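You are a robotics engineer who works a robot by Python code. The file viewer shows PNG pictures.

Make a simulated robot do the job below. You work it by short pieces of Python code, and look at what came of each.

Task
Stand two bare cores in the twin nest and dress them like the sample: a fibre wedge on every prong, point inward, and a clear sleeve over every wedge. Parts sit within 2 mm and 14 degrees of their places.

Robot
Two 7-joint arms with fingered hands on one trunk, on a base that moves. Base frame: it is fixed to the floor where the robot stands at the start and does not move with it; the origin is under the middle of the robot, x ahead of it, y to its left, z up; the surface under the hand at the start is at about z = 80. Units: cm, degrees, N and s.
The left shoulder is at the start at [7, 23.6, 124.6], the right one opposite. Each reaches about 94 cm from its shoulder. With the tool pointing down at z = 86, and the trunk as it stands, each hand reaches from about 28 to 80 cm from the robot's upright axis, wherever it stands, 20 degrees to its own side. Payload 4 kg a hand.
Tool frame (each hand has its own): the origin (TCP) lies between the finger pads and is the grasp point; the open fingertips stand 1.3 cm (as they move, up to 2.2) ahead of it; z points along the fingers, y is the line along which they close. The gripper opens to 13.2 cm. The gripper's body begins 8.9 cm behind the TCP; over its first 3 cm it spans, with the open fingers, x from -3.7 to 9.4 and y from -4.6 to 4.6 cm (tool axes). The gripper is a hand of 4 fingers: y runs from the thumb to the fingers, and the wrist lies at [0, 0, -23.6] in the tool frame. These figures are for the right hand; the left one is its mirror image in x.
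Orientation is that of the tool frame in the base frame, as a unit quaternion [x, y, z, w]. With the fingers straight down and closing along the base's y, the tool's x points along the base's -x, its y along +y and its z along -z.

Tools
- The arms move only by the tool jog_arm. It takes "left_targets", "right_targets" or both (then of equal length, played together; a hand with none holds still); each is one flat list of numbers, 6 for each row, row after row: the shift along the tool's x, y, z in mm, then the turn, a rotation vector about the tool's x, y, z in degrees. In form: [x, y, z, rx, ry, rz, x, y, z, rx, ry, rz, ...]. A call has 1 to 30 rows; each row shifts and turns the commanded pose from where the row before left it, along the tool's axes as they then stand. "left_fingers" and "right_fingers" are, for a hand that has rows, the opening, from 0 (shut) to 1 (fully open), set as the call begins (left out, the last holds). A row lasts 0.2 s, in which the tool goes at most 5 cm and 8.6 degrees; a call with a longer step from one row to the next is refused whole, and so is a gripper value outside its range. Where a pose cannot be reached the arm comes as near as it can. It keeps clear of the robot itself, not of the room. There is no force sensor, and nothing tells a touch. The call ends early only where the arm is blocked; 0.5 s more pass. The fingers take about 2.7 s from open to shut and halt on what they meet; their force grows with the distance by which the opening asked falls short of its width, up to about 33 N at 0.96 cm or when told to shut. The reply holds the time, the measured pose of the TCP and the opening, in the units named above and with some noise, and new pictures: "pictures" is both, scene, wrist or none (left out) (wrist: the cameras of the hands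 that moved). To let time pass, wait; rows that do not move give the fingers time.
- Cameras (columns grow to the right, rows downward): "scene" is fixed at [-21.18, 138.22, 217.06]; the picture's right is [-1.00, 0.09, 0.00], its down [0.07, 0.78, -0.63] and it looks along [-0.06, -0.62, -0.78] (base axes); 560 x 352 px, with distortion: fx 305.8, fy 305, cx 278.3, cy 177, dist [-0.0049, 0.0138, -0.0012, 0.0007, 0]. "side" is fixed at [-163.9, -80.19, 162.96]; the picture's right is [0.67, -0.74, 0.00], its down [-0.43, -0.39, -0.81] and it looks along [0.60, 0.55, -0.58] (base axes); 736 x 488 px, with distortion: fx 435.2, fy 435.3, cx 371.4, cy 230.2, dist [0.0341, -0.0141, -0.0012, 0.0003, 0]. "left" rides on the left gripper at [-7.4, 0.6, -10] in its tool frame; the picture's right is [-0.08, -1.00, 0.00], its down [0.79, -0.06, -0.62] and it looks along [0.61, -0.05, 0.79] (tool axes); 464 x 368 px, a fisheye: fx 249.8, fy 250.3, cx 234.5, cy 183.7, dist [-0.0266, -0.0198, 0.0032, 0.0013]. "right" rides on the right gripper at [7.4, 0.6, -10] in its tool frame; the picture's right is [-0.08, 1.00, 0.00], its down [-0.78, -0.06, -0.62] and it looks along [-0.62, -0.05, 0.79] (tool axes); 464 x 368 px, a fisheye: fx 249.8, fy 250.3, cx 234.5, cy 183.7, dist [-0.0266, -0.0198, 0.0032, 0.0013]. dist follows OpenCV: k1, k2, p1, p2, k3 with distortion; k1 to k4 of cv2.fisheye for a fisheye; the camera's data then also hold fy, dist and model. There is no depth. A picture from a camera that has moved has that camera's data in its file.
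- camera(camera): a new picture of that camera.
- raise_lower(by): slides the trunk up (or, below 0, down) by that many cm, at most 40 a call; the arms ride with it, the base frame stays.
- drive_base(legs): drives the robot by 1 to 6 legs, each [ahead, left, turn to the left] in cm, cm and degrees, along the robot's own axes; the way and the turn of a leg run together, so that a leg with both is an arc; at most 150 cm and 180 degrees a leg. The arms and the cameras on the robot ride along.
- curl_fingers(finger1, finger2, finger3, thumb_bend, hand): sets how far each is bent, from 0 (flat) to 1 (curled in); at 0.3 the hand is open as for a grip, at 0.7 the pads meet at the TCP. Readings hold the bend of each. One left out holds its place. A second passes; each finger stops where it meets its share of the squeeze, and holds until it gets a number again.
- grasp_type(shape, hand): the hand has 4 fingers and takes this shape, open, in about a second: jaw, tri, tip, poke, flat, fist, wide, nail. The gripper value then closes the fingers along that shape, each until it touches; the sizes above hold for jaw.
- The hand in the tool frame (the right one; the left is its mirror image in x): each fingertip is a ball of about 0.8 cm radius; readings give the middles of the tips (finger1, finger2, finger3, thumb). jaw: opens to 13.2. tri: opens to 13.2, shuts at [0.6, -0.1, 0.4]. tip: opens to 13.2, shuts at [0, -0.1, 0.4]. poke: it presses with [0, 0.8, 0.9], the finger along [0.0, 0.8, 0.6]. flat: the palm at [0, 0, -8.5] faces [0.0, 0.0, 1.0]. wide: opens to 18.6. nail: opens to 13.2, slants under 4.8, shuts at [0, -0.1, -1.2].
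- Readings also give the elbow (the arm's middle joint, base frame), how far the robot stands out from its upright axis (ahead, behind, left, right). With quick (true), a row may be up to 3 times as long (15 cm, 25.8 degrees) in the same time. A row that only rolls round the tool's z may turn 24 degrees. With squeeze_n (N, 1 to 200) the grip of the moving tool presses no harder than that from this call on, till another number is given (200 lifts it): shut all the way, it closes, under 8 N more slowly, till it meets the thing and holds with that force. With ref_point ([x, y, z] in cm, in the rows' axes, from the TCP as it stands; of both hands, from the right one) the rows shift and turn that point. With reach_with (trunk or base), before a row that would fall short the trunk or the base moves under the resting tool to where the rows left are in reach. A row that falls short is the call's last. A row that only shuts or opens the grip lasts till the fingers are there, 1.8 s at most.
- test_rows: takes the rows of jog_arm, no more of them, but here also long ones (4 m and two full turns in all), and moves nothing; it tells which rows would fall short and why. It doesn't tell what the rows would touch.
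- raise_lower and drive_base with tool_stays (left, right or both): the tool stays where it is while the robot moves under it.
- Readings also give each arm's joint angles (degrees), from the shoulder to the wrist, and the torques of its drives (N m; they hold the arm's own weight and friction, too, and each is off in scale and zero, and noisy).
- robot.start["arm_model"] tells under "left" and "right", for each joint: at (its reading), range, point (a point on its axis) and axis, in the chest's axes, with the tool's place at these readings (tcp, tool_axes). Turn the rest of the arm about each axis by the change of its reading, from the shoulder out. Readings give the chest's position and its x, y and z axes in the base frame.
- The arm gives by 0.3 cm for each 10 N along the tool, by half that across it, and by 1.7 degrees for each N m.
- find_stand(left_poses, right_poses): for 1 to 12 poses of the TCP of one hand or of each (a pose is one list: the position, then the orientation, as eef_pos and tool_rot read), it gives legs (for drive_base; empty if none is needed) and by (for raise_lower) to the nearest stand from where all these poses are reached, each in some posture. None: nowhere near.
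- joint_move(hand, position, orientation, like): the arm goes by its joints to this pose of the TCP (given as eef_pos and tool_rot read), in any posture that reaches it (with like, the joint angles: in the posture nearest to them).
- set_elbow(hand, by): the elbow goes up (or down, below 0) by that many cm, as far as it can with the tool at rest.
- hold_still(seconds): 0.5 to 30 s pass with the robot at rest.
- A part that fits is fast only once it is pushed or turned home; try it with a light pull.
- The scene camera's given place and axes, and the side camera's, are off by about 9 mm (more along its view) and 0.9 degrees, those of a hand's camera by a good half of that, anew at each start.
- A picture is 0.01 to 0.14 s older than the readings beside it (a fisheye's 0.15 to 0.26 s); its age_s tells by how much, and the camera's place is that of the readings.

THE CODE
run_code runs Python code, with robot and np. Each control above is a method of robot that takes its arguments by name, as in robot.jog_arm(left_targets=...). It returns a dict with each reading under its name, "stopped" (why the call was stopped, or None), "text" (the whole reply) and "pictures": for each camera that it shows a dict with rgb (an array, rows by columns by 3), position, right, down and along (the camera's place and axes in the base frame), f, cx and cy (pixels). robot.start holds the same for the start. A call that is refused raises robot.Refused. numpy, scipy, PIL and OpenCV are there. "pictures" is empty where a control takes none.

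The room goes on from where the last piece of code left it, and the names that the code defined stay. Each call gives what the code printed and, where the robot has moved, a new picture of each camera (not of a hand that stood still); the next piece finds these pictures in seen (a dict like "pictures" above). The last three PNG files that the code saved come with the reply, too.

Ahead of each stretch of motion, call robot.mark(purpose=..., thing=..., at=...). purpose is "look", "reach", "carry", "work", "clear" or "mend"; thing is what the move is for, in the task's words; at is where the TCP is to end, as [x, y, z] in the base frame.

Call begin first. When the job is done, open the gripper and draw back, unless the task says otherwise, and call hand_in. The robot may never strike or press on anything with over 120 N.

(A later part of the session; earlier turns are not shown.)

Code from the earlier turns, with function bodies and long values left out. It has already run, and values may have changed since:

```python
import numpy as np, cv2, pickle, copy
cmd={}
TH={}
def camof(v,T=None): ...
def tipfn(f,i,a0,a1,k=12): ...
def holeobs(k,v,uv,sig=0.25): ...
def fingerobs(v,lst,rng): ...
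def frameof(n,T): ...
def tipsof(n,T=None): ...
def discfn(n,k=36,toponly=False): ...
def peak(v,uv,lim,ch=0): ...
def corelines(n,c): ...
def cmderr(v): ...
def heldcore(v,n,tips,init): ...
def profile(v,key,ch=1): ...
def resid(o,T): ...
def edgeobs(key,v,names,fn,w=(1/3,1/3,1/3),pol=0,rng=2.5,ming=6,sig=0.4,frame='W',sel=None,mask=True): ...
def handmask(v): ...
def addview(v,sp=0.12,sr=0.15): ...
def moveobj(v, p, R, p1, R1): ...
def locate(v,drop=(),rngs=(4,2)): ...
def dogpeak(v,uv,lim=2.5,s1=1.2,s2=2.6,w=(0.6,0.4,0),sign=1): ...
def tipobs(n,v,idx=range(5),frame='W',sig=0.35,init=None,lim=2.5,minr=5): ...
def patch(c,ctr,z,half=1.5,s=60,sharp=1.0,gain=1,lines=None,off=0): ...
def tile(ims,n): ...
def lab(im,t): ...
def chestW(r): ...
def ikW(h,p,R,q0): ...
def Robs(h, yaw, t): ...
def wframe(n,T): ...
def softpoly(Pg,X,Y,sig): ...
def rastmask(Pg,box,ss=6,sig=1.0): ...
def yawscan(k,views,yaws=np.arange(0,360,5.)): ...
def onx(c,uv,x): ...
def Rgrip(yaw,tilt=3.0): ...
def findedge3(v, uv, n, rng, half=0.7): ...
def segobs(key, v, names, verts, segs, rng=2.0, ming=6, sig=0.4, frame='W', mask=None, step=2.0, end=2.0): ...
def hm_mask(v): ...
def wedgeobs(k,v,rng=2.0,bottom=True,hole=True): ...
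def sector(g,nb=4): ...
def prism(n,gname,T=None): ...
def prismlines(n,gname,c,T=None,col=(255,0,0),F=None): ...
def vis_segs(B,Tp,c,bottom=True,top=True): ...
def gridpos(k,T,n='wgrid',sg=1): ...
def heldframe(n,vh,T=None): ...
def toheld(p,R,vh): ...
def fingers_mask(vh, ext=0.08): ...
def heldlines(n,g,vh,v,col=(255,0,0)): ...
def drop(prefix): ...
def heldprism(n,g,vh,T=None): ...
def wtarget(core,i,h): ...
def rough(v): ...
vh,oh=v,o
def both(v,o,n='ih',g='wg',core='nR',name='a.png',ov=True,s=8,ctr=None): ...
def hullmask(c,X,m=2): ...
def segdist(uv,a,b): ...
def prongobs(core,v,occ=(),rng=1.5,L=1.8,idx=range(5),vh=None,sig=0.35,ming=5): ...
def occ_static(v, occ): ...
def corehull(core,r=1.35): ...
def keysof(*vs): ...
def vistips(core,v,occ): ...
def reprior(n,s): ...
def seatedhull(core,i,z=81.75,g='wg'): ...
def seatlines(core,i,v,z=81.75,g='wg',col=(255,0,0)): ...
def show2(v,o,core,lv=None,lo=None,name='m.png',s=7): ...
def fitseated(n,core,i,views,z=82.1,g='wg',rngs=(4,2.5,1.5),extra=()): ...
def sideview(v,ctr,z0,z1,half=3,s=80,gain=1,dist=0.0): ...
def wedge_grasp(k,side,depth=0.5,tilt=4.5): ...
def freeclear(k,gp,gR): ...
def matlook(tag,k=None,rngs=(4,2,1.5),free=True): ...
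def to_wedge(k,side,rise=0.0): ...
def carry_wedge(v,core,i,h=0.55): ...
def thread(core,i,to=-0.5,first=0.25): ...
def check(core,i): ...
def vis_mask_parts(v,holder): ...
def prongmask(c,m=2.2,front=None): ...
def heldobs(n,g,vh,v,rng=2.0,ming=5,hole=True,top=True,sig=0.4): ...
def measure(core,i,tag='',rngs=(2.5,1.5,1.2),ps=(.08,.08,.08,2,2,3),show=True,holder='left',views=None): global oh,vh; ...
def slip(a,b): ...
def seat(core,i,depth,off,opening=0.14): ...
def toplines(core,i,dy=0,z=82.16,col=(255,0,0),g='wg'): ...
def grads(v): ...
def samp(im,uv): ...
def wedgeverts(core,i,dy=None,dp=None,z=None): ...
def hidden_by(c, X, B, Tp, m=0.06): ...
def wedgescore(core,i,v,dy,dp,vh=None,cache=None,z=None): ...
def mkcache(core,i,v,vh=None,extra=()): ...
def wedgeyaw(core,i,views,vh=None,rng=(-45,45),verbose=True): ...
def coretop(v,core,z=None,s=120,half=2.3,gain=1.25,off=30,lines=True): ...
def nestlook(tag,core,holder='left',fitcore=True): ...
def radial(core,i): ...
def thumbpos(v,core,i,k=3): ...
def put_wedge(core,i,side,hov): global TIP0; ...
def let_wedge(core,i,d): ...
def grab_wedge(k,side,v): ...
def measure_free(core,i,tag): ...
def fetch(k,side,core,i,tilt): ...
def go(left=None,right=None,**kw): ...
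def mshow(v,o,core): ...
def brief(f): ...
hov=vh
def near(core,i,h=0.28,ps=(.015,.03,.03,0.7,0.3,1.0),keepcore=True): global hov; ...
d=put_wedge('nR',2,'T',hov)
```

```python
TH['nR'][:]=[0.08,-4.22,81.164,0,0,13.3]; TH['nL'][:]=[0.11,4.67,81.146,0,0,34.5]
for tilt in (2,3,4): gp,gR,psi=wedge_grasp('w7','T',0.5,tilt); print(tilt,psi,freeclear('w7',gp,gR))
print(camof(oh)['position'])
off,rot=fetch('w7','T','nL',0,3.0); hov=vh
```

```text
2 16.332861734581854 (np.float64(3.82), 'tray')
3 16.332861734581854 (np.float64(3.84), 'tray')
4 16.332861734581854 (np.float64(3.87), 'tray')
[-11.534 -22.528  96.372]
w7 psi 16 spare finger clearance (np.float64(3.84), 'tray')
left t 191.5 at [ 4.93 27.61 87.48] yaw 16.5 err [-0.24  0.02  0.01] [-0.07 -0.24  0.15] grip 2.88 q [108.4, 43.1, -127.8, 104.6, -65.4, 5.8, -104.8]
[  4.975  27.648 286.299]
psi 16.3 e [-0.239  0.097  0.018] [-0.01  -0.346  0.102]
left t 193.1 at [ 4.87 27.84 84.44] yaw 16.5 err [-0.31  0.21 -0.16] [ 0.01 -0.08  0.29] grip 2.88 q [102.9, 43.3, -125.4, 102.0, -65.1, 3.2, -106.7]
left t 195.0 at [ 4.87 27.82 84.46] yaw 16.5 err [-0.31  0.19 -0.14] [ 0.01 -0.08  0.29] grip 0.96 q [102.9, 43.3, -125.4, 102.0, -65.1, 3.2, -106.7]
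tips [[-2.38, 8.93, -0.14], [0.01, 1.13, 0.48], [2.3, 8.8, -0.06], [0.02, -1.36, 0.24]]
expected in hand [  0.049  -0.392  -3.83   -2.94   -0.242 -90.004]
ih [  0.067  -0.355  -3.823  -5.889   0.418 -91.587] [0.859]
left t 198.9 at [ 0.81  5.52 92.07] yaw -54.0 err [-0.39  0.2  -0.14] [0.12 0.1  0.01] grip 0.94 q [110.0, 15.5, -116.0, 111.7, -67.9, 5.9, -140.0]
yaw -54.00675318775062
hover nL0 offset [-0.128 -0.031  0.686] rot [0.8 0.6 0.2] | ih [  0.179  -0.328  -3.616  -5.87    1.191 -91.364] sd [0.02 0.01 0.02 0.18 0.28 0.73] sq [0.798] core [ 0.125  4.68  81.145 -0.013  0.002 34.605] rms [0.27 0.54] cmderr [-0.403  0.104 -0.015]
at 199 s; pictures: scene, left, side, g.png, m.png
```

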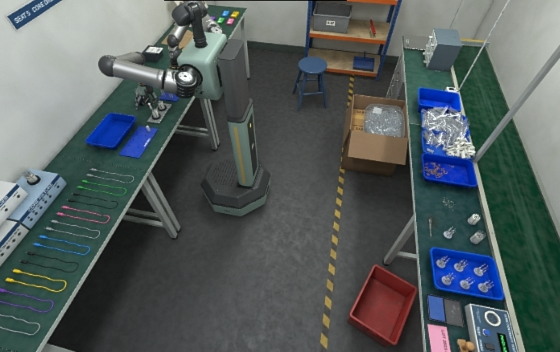

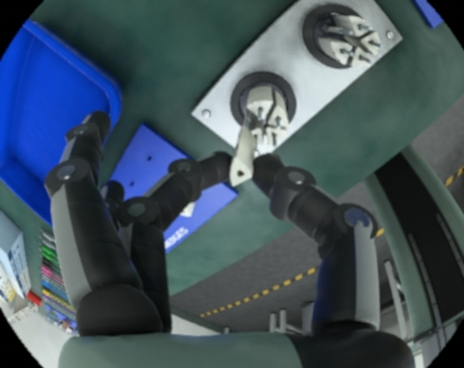

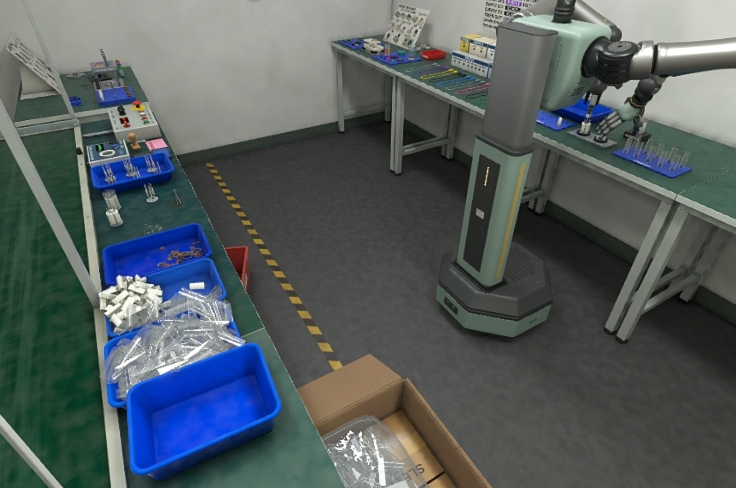

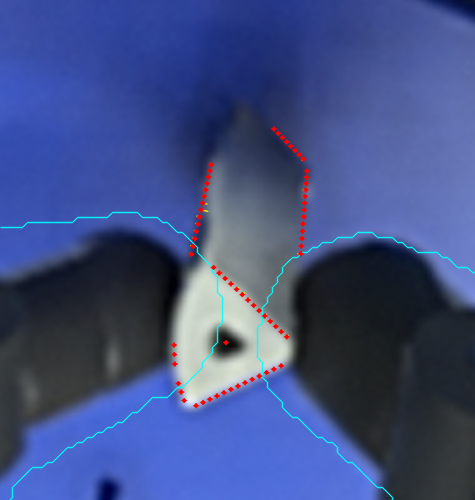

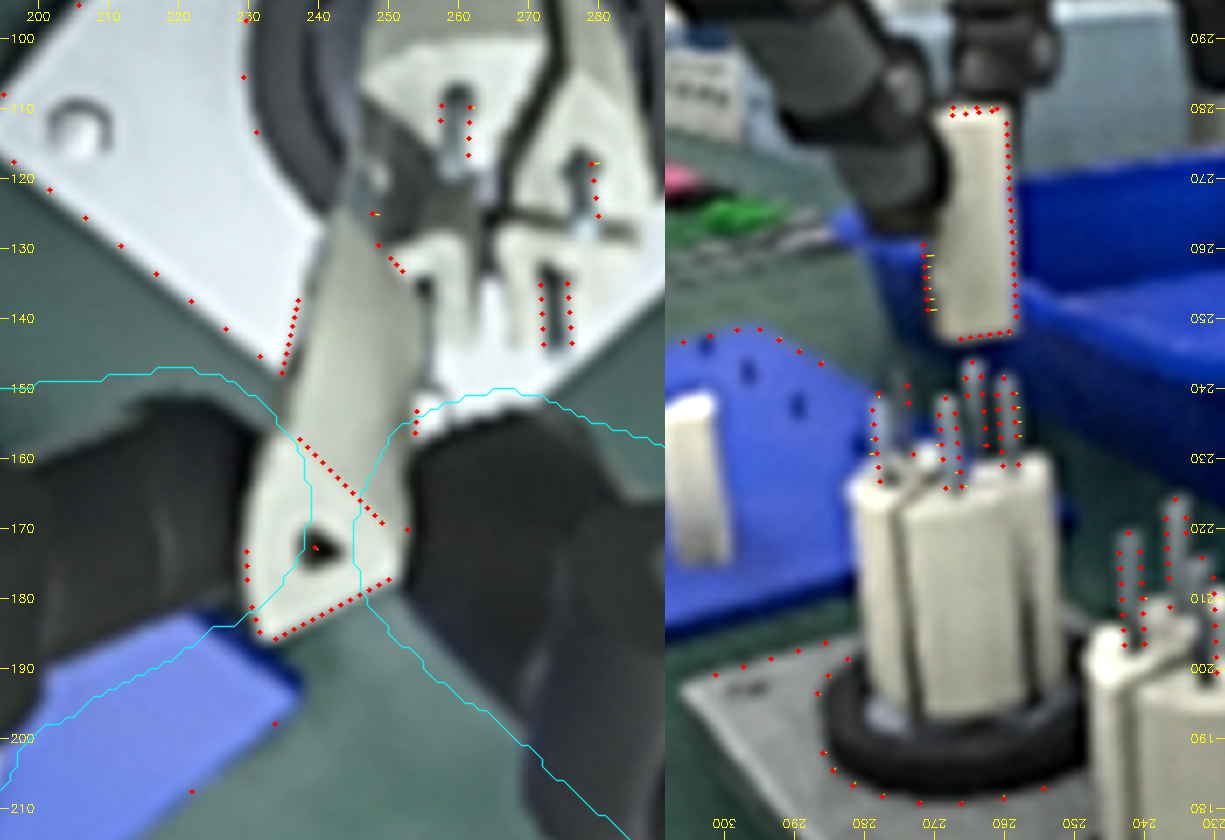

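```python
def put_wedge(core,i,depth,hov):
    global TIP0
    TIP0=tipsof(core)[i].copy()
    thread(core,i)
    d=measure_free(core,i,'in %s%d'%(core,i)); s=slip(hov,vh); print('slip',s)
    assert np.abs(s).max()<1.0 and d[2]<-0.3
    p0,R0=cmd['left']; lat=np.r_[-0.8*np.clip(d[:2],-.12,.12),0]
    go(left=[(p0+lat+[0,0,-1.4-d[2]],R0,0.6),(p0+lat+[0,0,depth-d[2]],R0,0.35)],ease=False,pad=2)
    d=measure_free(core,i,'deep %s%d'%(core,i)); s=slip(hov,vh); print('slip',s)
    return d
near('nL',0,ps=(.03,.03,.03,0.7,0.5,1.0))
```

```text
step [ 0.093  0.083 -0.409]
left t 200.5 at [ 0.92  5.58 91.79] yaw -54.4 err [-0.37  0.17 -0.01] [ 0.08  0.24 -0.28] grip 0.94 q [109.6, 16.3, -116.4, 112.3, -67.0, 4.4, -140.5]
near offset [0.03  0.029 0.25 ] rot [ 0.3 -0.  -1. ] | ih [  0.176  -0.319  -3.61   -5.728   1.329 -91.96 ] sd [0.01 0.01 0.02 0.17 0.22 0.57] sq [0.789] core [ 0.119  4.684 81.144 -0.01  -0.001 34.66 ] rms [0.3  0.59] cmderr [-0.384  0.127 -0.053]
offset with blended core [0.026 0.032 0.249]
at 201 s; pictures: scene, left, side, m.png
```

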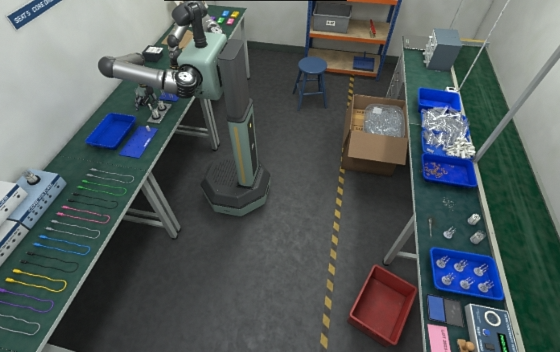

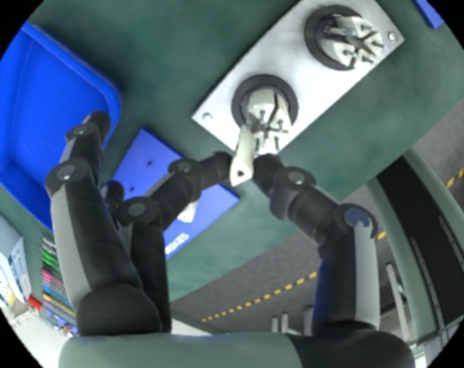

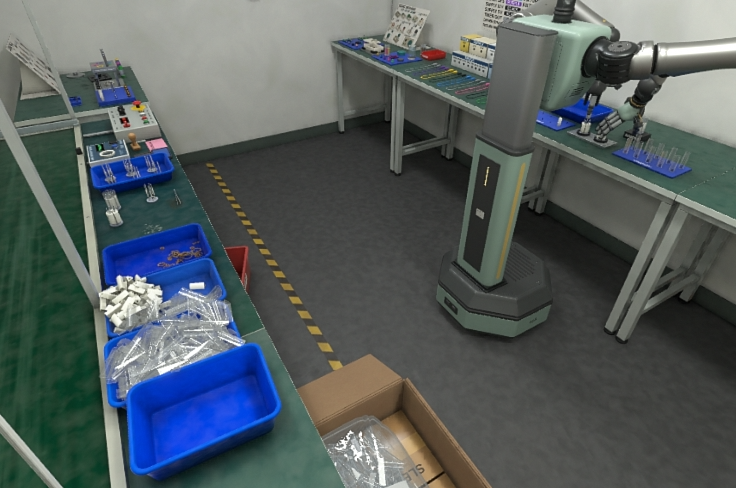

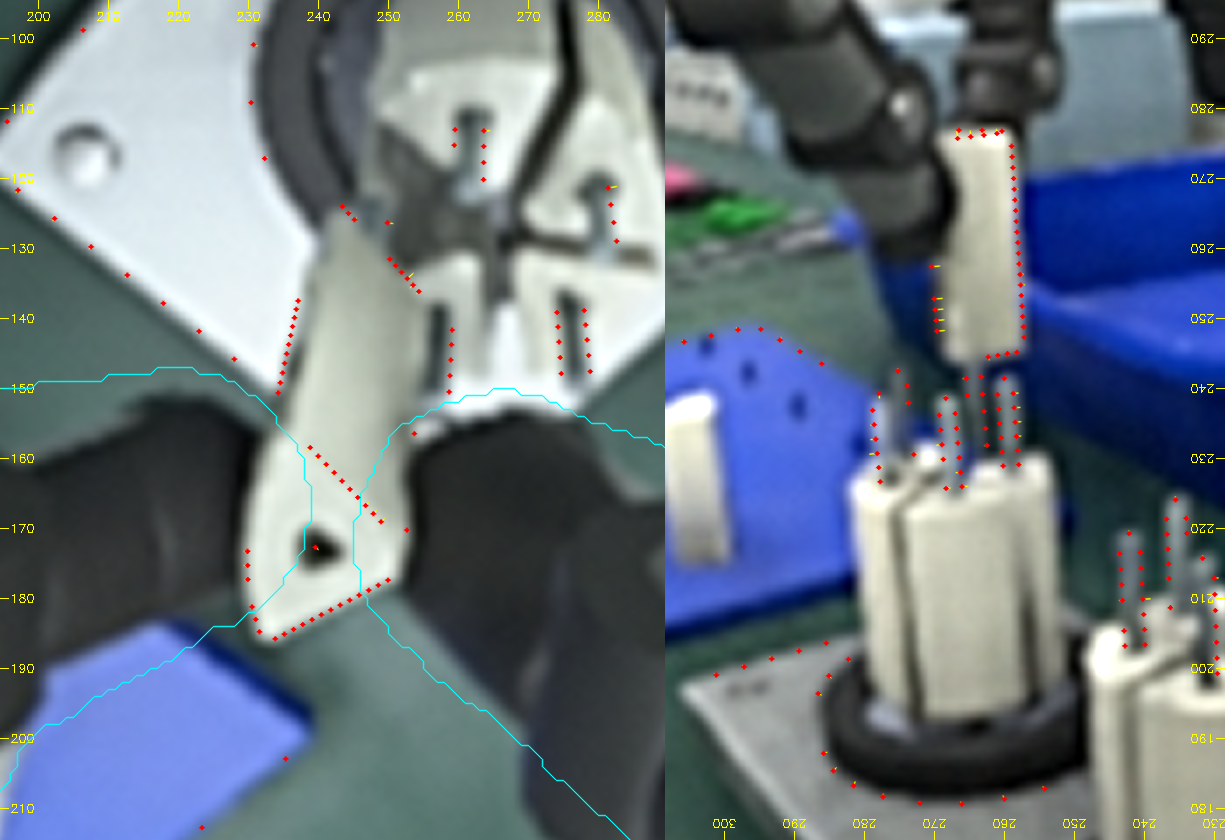

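```python
d=put_wedge('nL',0,-1.97,hov)
```

```text
left t 201.6 at [ 1.    5.64 91.03] yaw -53.2 err [-0.26  0.25 -0.02] [-0.11  0.07 -0.09] grip 0.94 q [108.7, 16.6, -116.7, 112.1, -66.5, 3.4, -139.9]
in nL0 offset [ 0.1    0.046 -0.43 ] rot [-0.2 -0.1 -0.5] | ih [  0.185  -0.314  -3.604  -5.665   1.259 -92.522] sd [0.01 0.01 0.02 0.17 0.25 0.56] sq [0.785] core [ 0.132  4.695 81.143 -0.016  0.    34.646] rms [0.37 0.63] cmderr [-0.284  0.202  0.009]
   against the free prong [ 0.109  0.062 -0.431] radial 0.12 tangential -0.01 prong moved [ 0.01  0.02 -0.  ]
slip [-0.2  0.1]
left t 202.9 at [ 0.95  5.58 89.48] yaw -53.4 err [-0.23  0.24 -0.03] [-0.07  0.18 -0.25] grip 0.94 q [107.0, 16.1, -117.7, 111.5, -65.6, 1.7, -140.1]
deep nL0 offset [-0.008  0.06  -1.999] rot [-0.2 -0.6 -1. ] | ih [  0.189  -0.297  -3.608  -5.31    0.968 -92.072] sd [0.02 0.01 0.02 0.19 0.29 0.62] sq [0.791] core [ 0.164  4.678 81.144 -0.001  0.027 35.591] rms [0.29 0.64] cmderr [-0.298  0.257 -0.018]
   against the free prong [ 0.015  0.076 -1.999] radial 0.06 tangential 0.05 prong moved [ 0.03  0.01 -0.  ]
slip [-0.1  0.4]
at 203 s; pictures: scene, left, side, m.png
```

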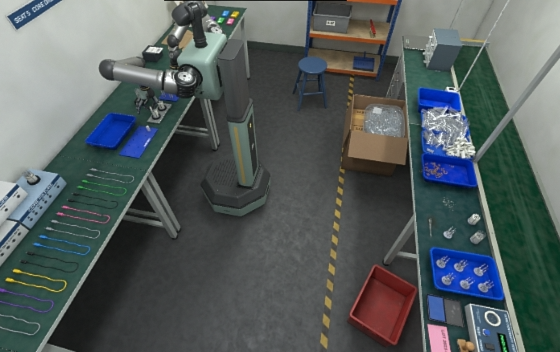

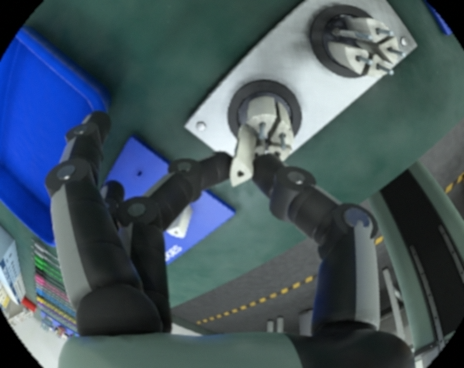

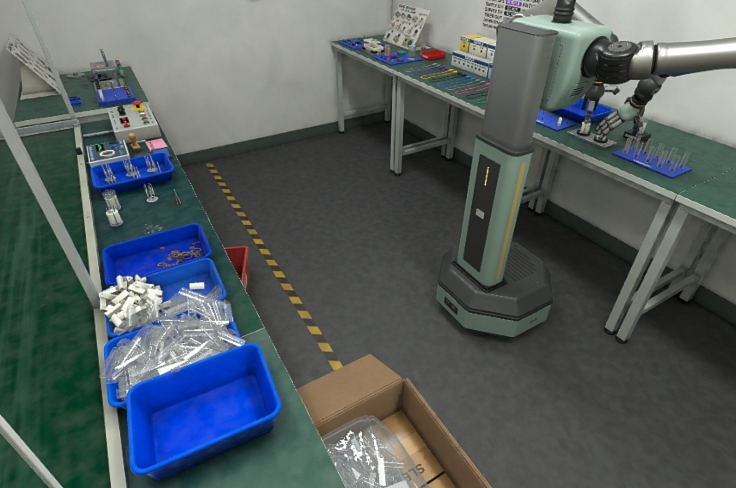

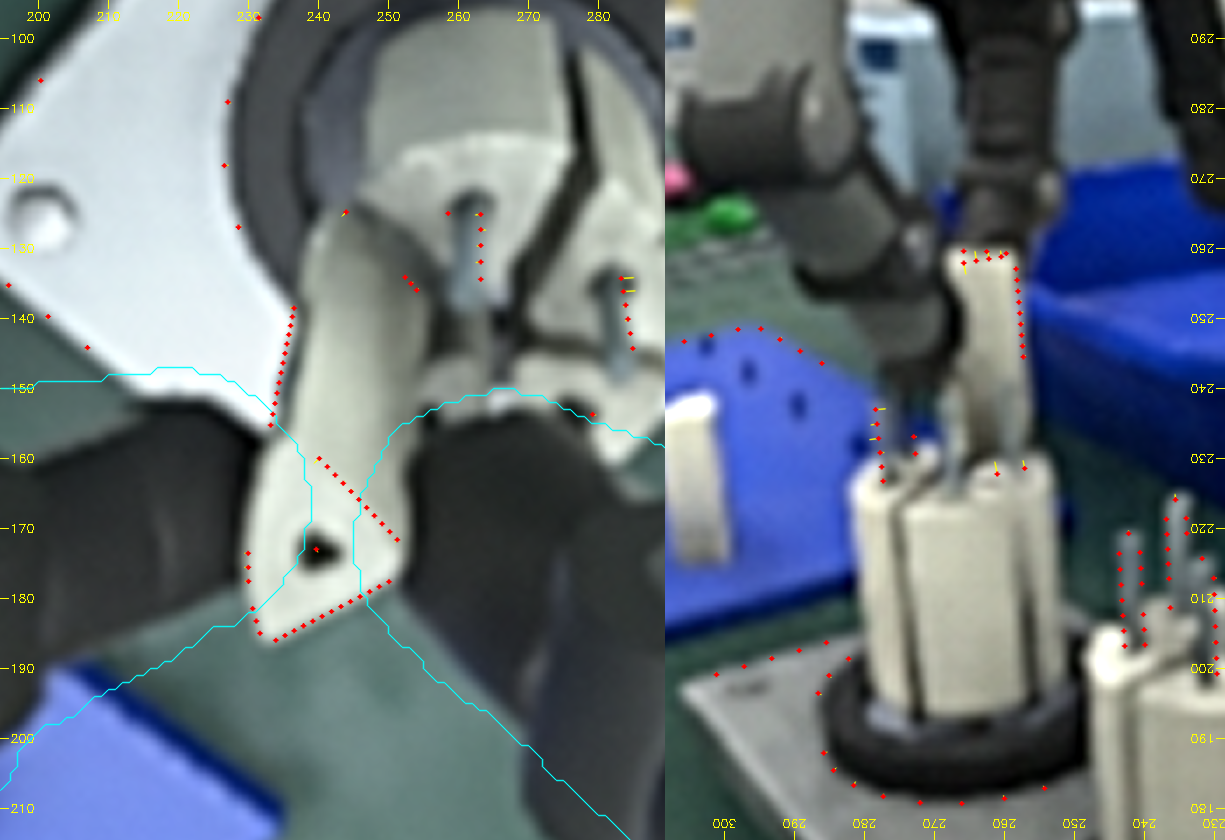

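```python
v,o=let_wedge('nL',0,d*0.8)
```

```text
left t 203.3 at [ 0.92  5.63 89.52] yaw -53.3 err [-0.24  0.35  0.01] [ 0.01  0.03 -0.15] grip 0.94 q [107.0, 16.0, -117.6, 111.4, -65.7, 1.7, -140.0]
left t 204.8 at [ 0.92  5.63 89.52] yaw -53.2 err [-0.24  0.35  0.01] [ 0.04  0.14 -0.08] grip 1.89 q [107.0, 16.0, -117.6, 111.4, -65.7, 1.8, -140.0]
left t 205.7 at [ 1.04  5.41 91.04] yaw -53.3 err [-0.29  0.01 -0.17] [ 0.08  0.25 -0.15] grip 1.89 q [108.7, 16.4, -116.4, 111.9, -66.7, 3.6, -139.9]
up nL0 [ 0.06   4.65  81.145 -0.002  0.    35.267] cmderr [-0.272  0.012 -0.104]
nL 0 turn -2.8 shift [-0.  0.] score 22.2 next 19.0
nL 1 turn -8.9 shift [-0.04 -0.01] score 14.2 next 12.1
nL 3 turn 3.0 shift [-0.05  0.01] score 28.4 next 26.1
nL 2 turn -3.3 shift [-0.03  0.03] score 22.3 next 18.6
nL 4 turn 3.5 shift [-0.05 -0.03] score 36.4 next 30.6
at 206 s; pictures: scene, left, side, c.png
```

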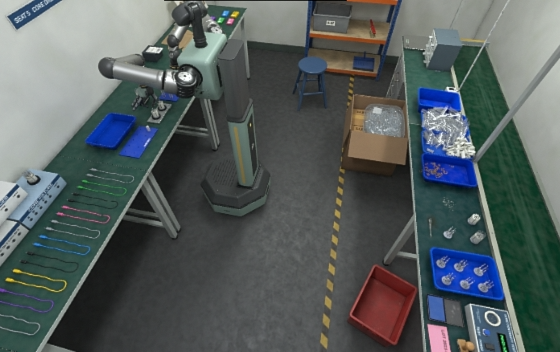

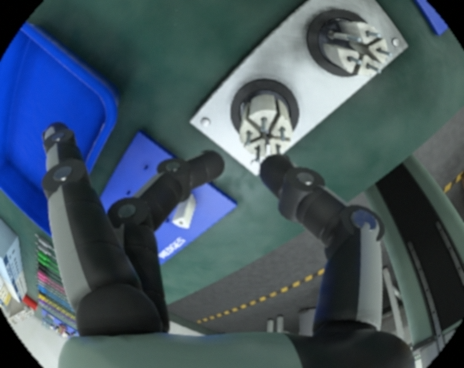

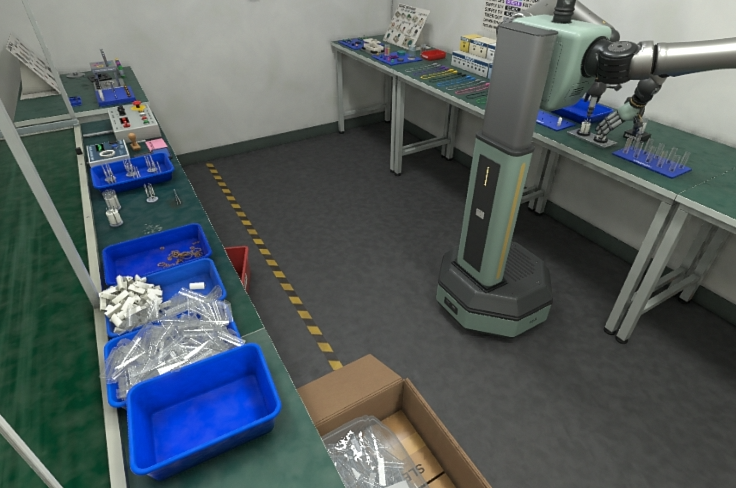

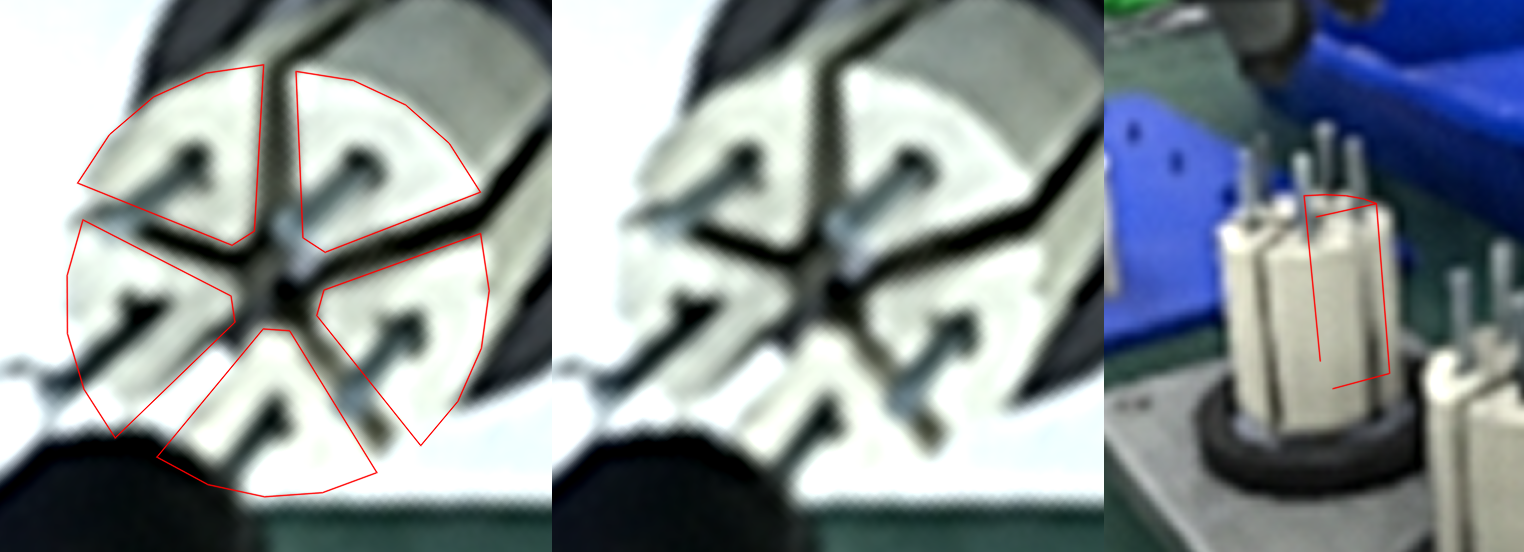

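```python
TH['nL'][:]=[0.08,4.66,81.145,0,0,34.8]
print([j['range'] for j in robot.start['arm_model']['left']['joints']] if 'joints' in robot.start['arm_model']['left'] else robot.start['arm_model']['left'].keys())
for tilt in (2,3): gp,gR,psi=wedge_grasp('w0','T',0.5,tilt); print(tilt,psi,freeclear('w0',gp,gR))
off,rot=fetch('w0','T','nR',0,2.0); hov=vh
```

```text
dict_keys(['at', 'range', 'point', 'axis', 'slides', 'tcp', 'tool_axes'])
2 20.147575460744974 (np.float64(10.45), 'tray')
3 20.147575460744974 (np.float64(10.45), 'tray')
w0 psi 20 spare finger clearance (np.float64(10.45), 'tray')
left t 209.2 at [-1.13 17.89 87.53] yaw 19.9 err [-0.26  0.26  0.06] [ 0.04  0.09 -0.23] grip 2.69 q [103.0, 36.7, -118.1, 116.6, -69.4, 0.6, -82.3]
[ -1.053  17.691 290.211]
psi 20.2 e [-0.316  0.146  0.056] [ 0.103 -0.037 -0.254]
left t 210.7 at [-0.92 17.82 84.62] yaw 20.4 err [-0.12  0.18  0.05] [ 0.36  0.12 -0.08] grip 2.69 q [99.5, 35.8, -119.4, 114.0, -67.3, -2.2, -83.4]
left t 212.2 at [-0.94 17.84 84.63] yaw 20.4 err [-0.13  0.19  0.06] [ 0.4   0.01 -0.08] grip 1.07 q [99.5, 35.8, -119.4, 114.1, -67.3, -2.2, -83.4]
tips [[-2.3, 9.09, -0.21], [-0.08, 1.25, 0.56], [2.24, 9.13, -0.3], [0.04, -1.44, 0.32]]
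expected in hand [ -0.1    -0.274  -3.874  -2.121  -0.001 -90.191]
ih [ -0.107  -0.239  -3.874  -3.995  -1.183 -87.835] [0.844]
left t 216.3 at [ 1.03 -4.15 92.3 ] yaw -79.1 err [-0.4   0.05  0.03] [ 0.28 -0.38 -0.28] grip 1.06 q [112.7, 0.0, -118.0, 100.6, -61.4, 13.8, -159.5]
yaw -78.77327978177937
hover nR0 offset [-0.297 -0.041  0.676] rot [ 0.9  1.5 -0.3] | ih [ -0.096  -0.277  -3.738  -5.243   0.016 -88.631] sd [0.02 0.01 0.03 0.23 0.23 0.74] sq [0.848] core [ 0.056 -4.231 81.165 -0.006  0.003 12.929] rms [0.26 0.32] cmderr [-0.501  0.02   0.052]
at 217 s; pictures: scene, left, side, g.png, m.png
```

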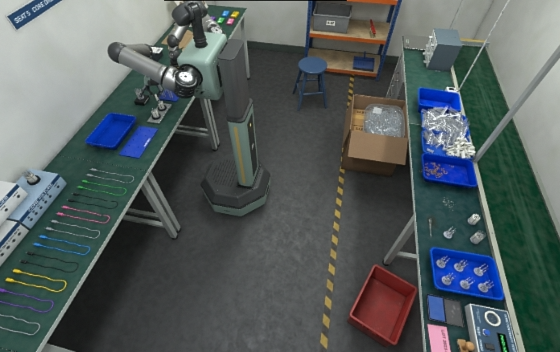

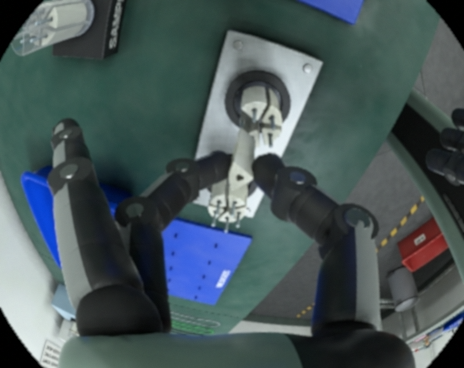

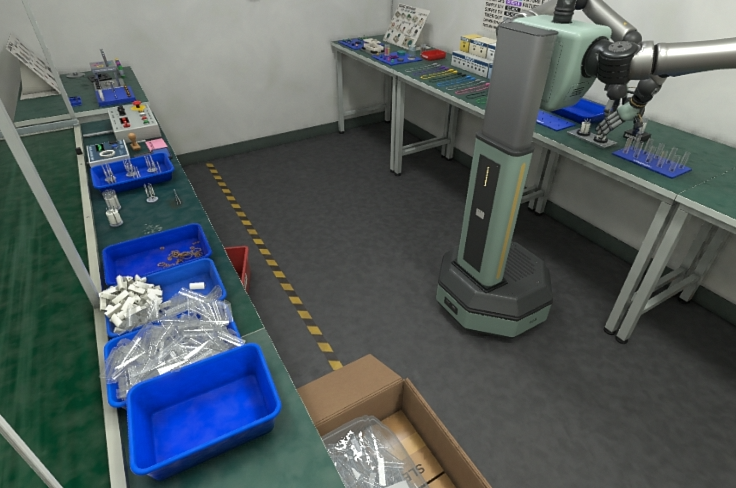

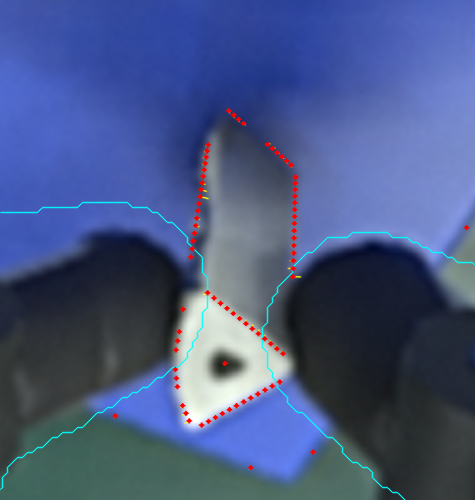

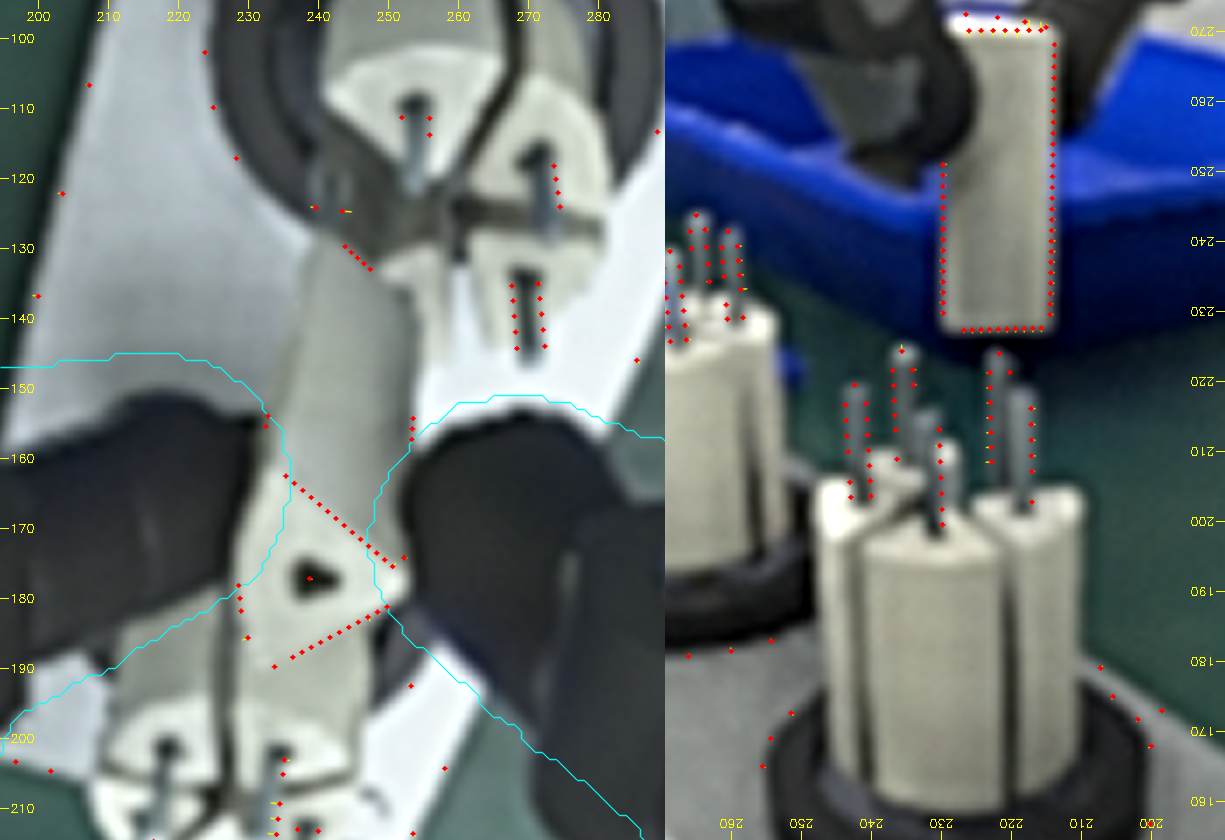

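```python
near('nR',0,ps=(.03,.03,.03,0.7,0.5,1.0))
```

```text
step [ 0.201  0.1   -0.394]
left t 218.5 at [ 1.26 -3.99 91.77] yaw -78.2 err [-0.37  0.11 -0.11] [-0.04  0.2   0.17] grip 1.06 q [112.2, 1.2, -118.2, 101.9, -60.4, 11.5, -158.7]
near offset [0.021 0.002 0.289] rot [-0.2  0.6  0.8] | ih [ -0.102  -0.276  -3.744  -5.398   0.125 -88.09 ] sd [0.01 0.01 0.02 0.18 0.19 0.5 ] sq [0.844] core [ 0.064 -4.206 81.166 -0.019  0.002 12.931] rms [0.3  0.29] cmderr [-0.444  0.061  0.068]
offset with blended core [0.026 0.019 0.29 ]
at 219 s; pictures: scene, left, side, m.png
```

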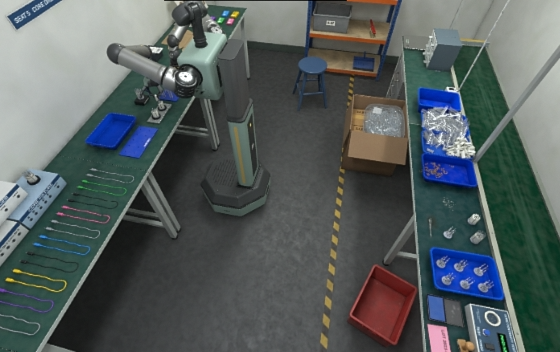

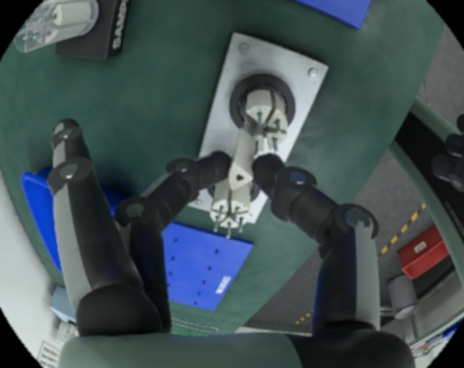

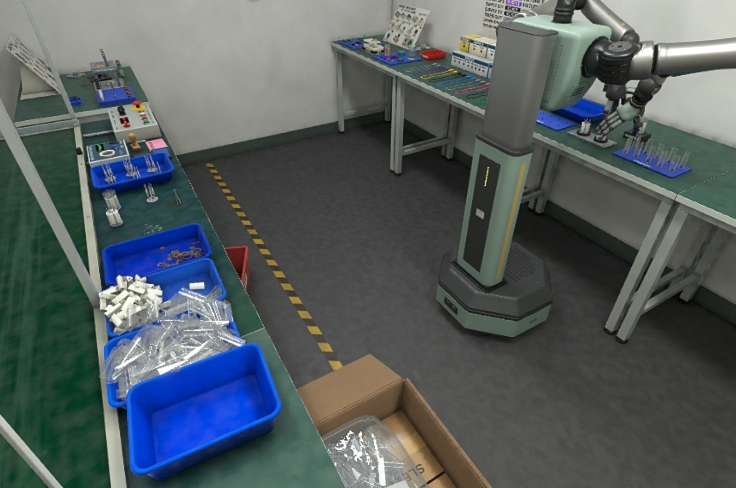

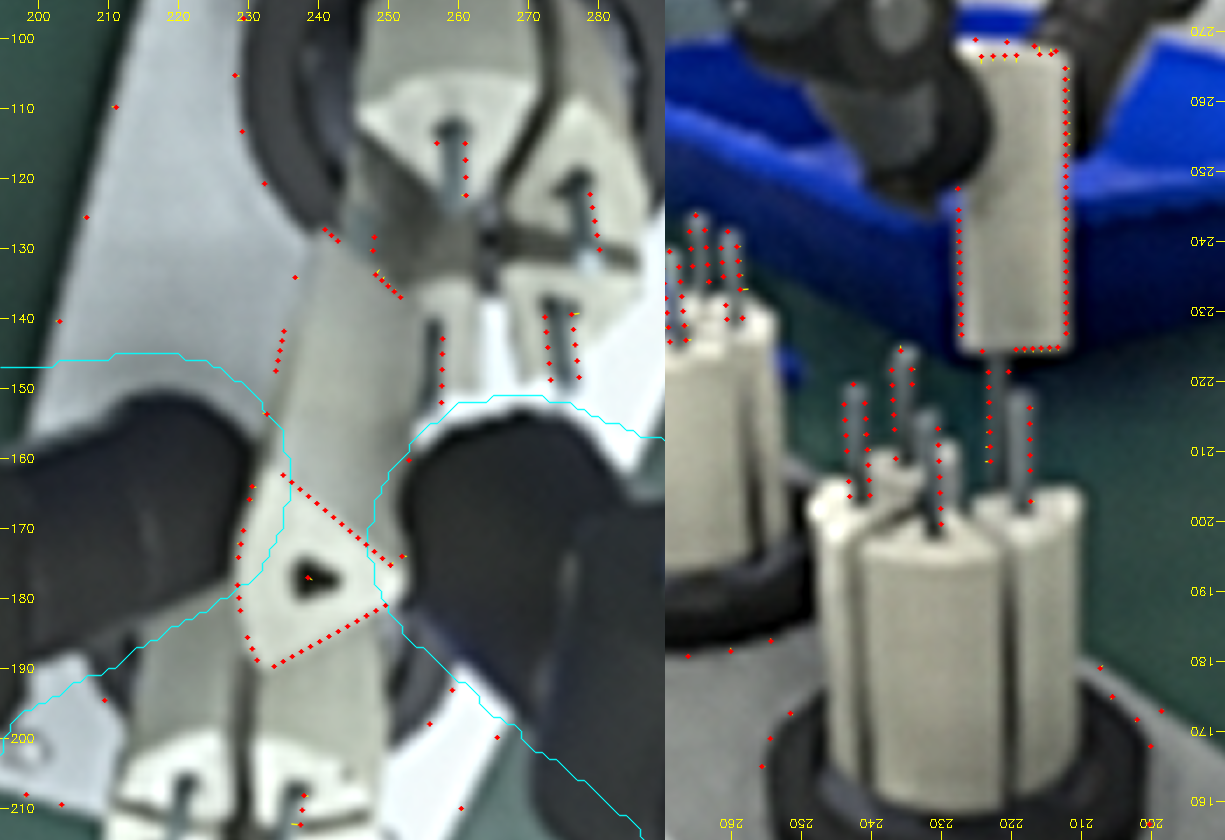

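```python
d=put_wedge('nR',0,-2.02,hov)
```

```text
left t 219.6 at [ 1.27 -3.88 90.93] yaw -79.3 err [-0.3   0.25 -0.16] [-0.02 -0.22 -0.12] grip 1.06 q [111.4, 0.6, -119.1, 102.0, -59.9, 9.6, -159.1]
in nR0 offset [ 0.05   0.093 -0.717] rot [-1.3 -0.5 -0.9] | ih [ -0.028  -0.279  -3.76   -5.492  -1.296 -87.592] sd [0.01 0.01 0.02 0.16 0.2  0.5 ] sq [0.851] core [ 0.095 -4.234 81.165  0.001 -0.005 14.033] rms [0.32 0.41] cmderr [-0.399  0.229 -0.133]
   against the free prong [ 0.077  0.109 -0.716] radial 0.10 tangential 0.09 prong moved [0.03 0.01 0.  ]
slip [-0.1  0.3]
left t 220.7 at [ 1.28 -3.98 89.84] yaw -79.3 err [-0.22  0.24  0.06] [-0.02 -0.22 -0.12] grip 1.06 q [110.2, 0.1, -119.9, 101.3, -59.3, 8.6, -159.3]
deep nR0 offset [ 0.103  0.043 -1.82 ] rot [-0.  -0.7 -1.1] | ih [ -0.109  -0.259  -3.775  -5.143  -0.116 -88.302] sd [0.01 0.01 0.02 0.16 0.2  0.49] sq [0.853] core [ 0.103 -4.243 81.165 -0.001  0.017 13.533] rms [0.38 0.29] cmderr [-0.279  0.161  0.08 ]
   against the free prong [ 0.136  0.034 -1.821] radial 0.14 tangential 0.00 prong moved [ 0.04 -0.01 -0.  ]
slip [-0.1 -0.1]
at 221 s; pictures: scene, left, side, m.png
```

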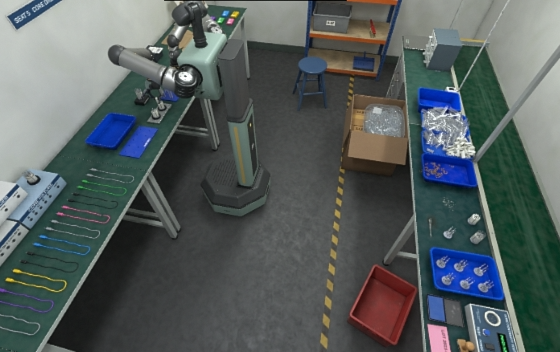

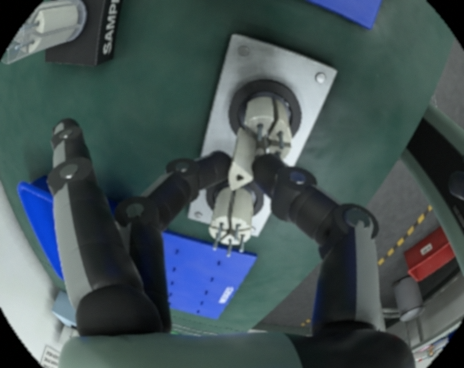

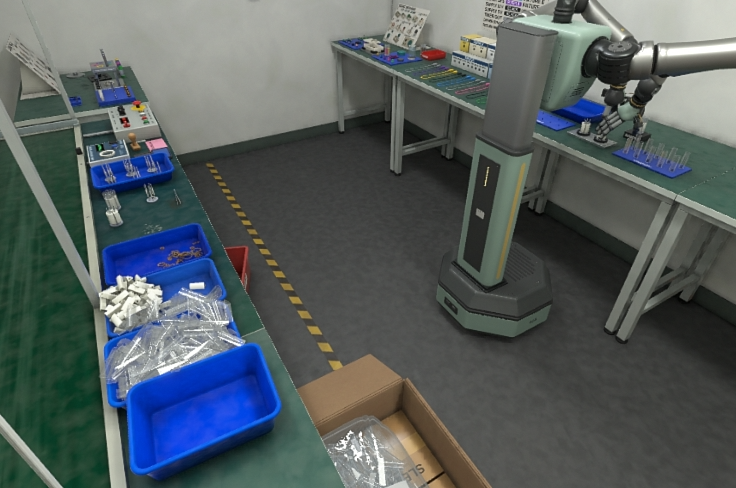

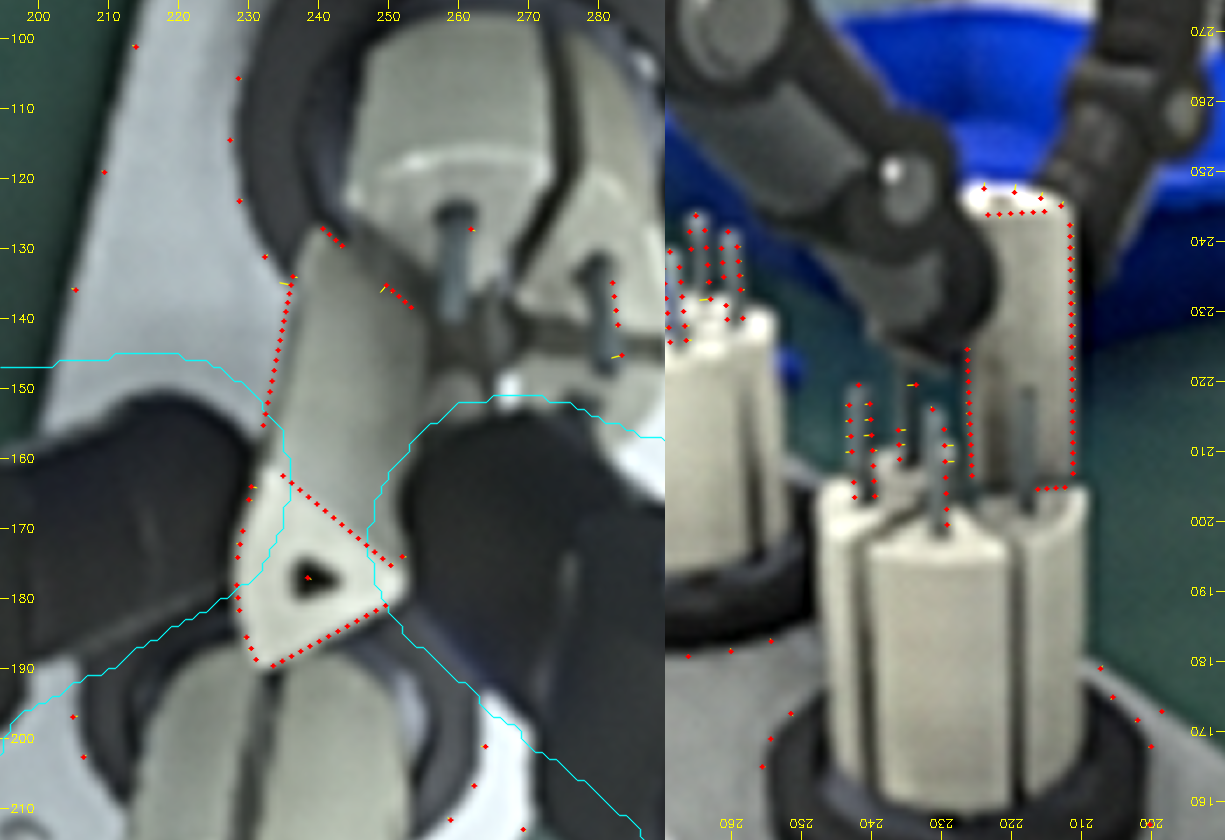

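```python
p0,R0=cmd['left']; go(left=[(p0+np.r_[-0.115,-0.03,-0.17],R0,0.3)],ease=False,pad=3)
d=measure_free('nR',0,'deep b'); print(slip(hov,vh))
if np.abs(d[:2]).max()<0.09: v,o=let_wedge('nR',0,d*0.8)
```

```text
left t 221.6 at [ 1.27 -4.2  89.67] yaw -79.3 err [-0.12  0.04  0.06] [-0.02 -0.22 -0.12] grip 1.06 q [110.0, -0.2, -119.9, 101.2, -59.2, 8.4, -159.2]
deep b offset [ 0.006 -0.109 -2.055] rot [-0.2 -0.8 -0.8] | ih [ -0.101  -0.261  -3.79   -5.036  -0.297 -88.707] sd [0.02 0.01 0.02 0.16 0.23 0.54] sq [0.871] core [ 0.091 -4.245 81.163  0.007  0.013 12.834] rms [0.41 0.39] cmderr [-0.271  0.033  0.028]
   against the free prong [ 0.025 -0.132 -2.057] radial -0.00 tangential -0.13 prong moved [ 0.03 -0.03 -0.  ]
[ 0.  -0.2]
at 222 s; pictures: scene, side, m.png
```

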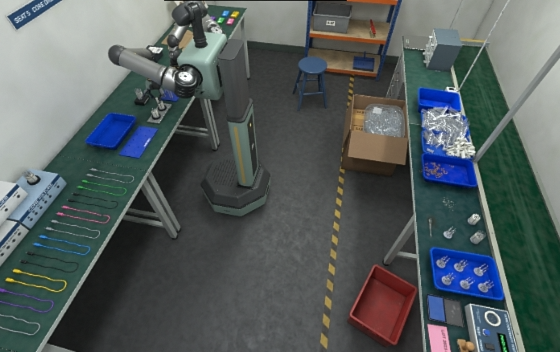

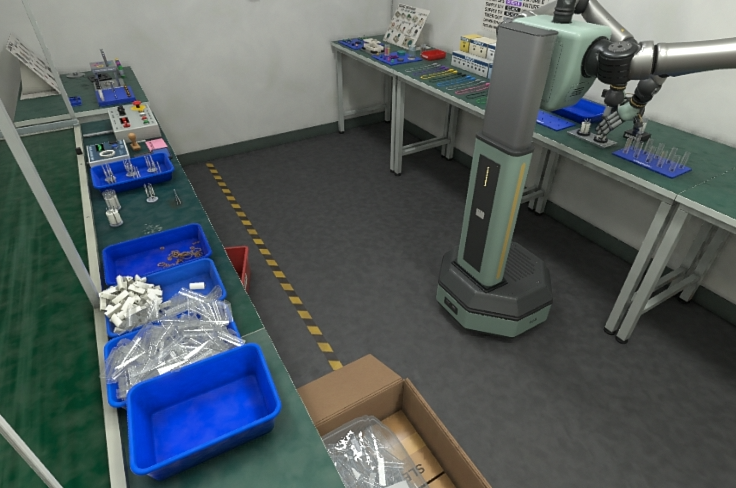

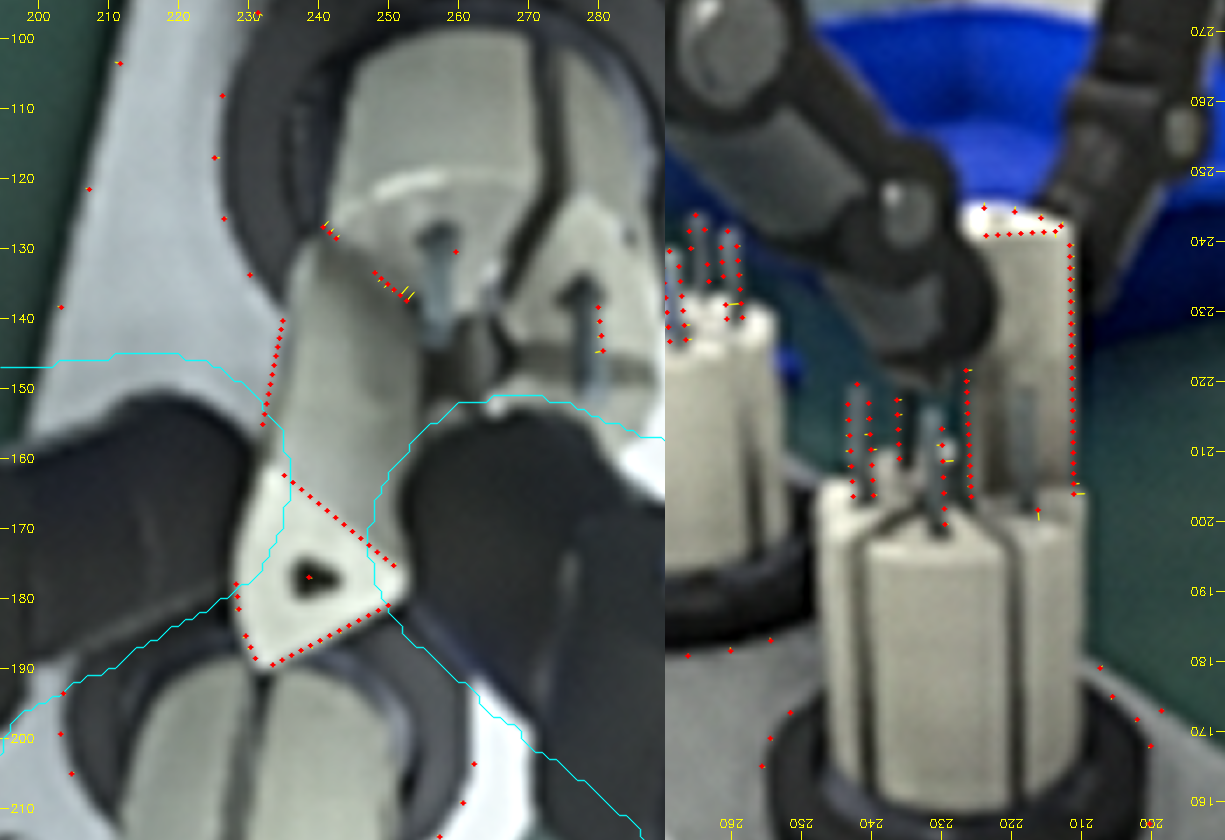

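```python
v,o=let_wedge('nR',0,np.array([0.015,-0.09,0]))
```

```text
left t 222.3 at [ 1.15 -4.17 89.59] yaw -79.3 err [-0.22 -0.01 -0.02] [-0.02 -0.22 -0.12] grip 1.06 q [110.0, -0.1, -120.0, 101.4, -59.2, 8.3, -159.1]
left t 223.8 at [ 1.15 -4.18 89.58] yaw -79.3 err [-0.22 -0.02 -0.03] [-0.02 -0.22 -0.12] grip 1.89 q [110.0, -0.1, -120.0, 101.4, -59.2, 8.3, -159.1]
left t 224.9 at [ 1.17 -3.98 91.35] yaw -79.3 err [-0.39  0.13  0.04] [-0.12 -0.16 -0.13] grip 1.9 q [111.9, 0.8, -118.7, 102.3, -60.2, 10.0, -159.0]
up nR0 [ 0.04  -4.285 81.165  0.002  0.002 14.47 ] cmderr [-0.476  0.139  0.086]
nR 0 turn 4.1 shift [-0.01 -0.05] score 21.6 next 19.3
nR 1 turn -14.5 shift [-0.08 -0.01] score 14.1 next 10.2
nR 3 turn -3.2 shift [ 0.01 -0.  ] score 34.7 next 30.3
nR 4 turn -1.2 shift [-0.02 -0.02] score 33.7 next 28.1
nR 2 turn -2.7 shift [0.   0.05] score 23.0 next 19.9
at 225 s; pictures: scene, left, side, c.png
```

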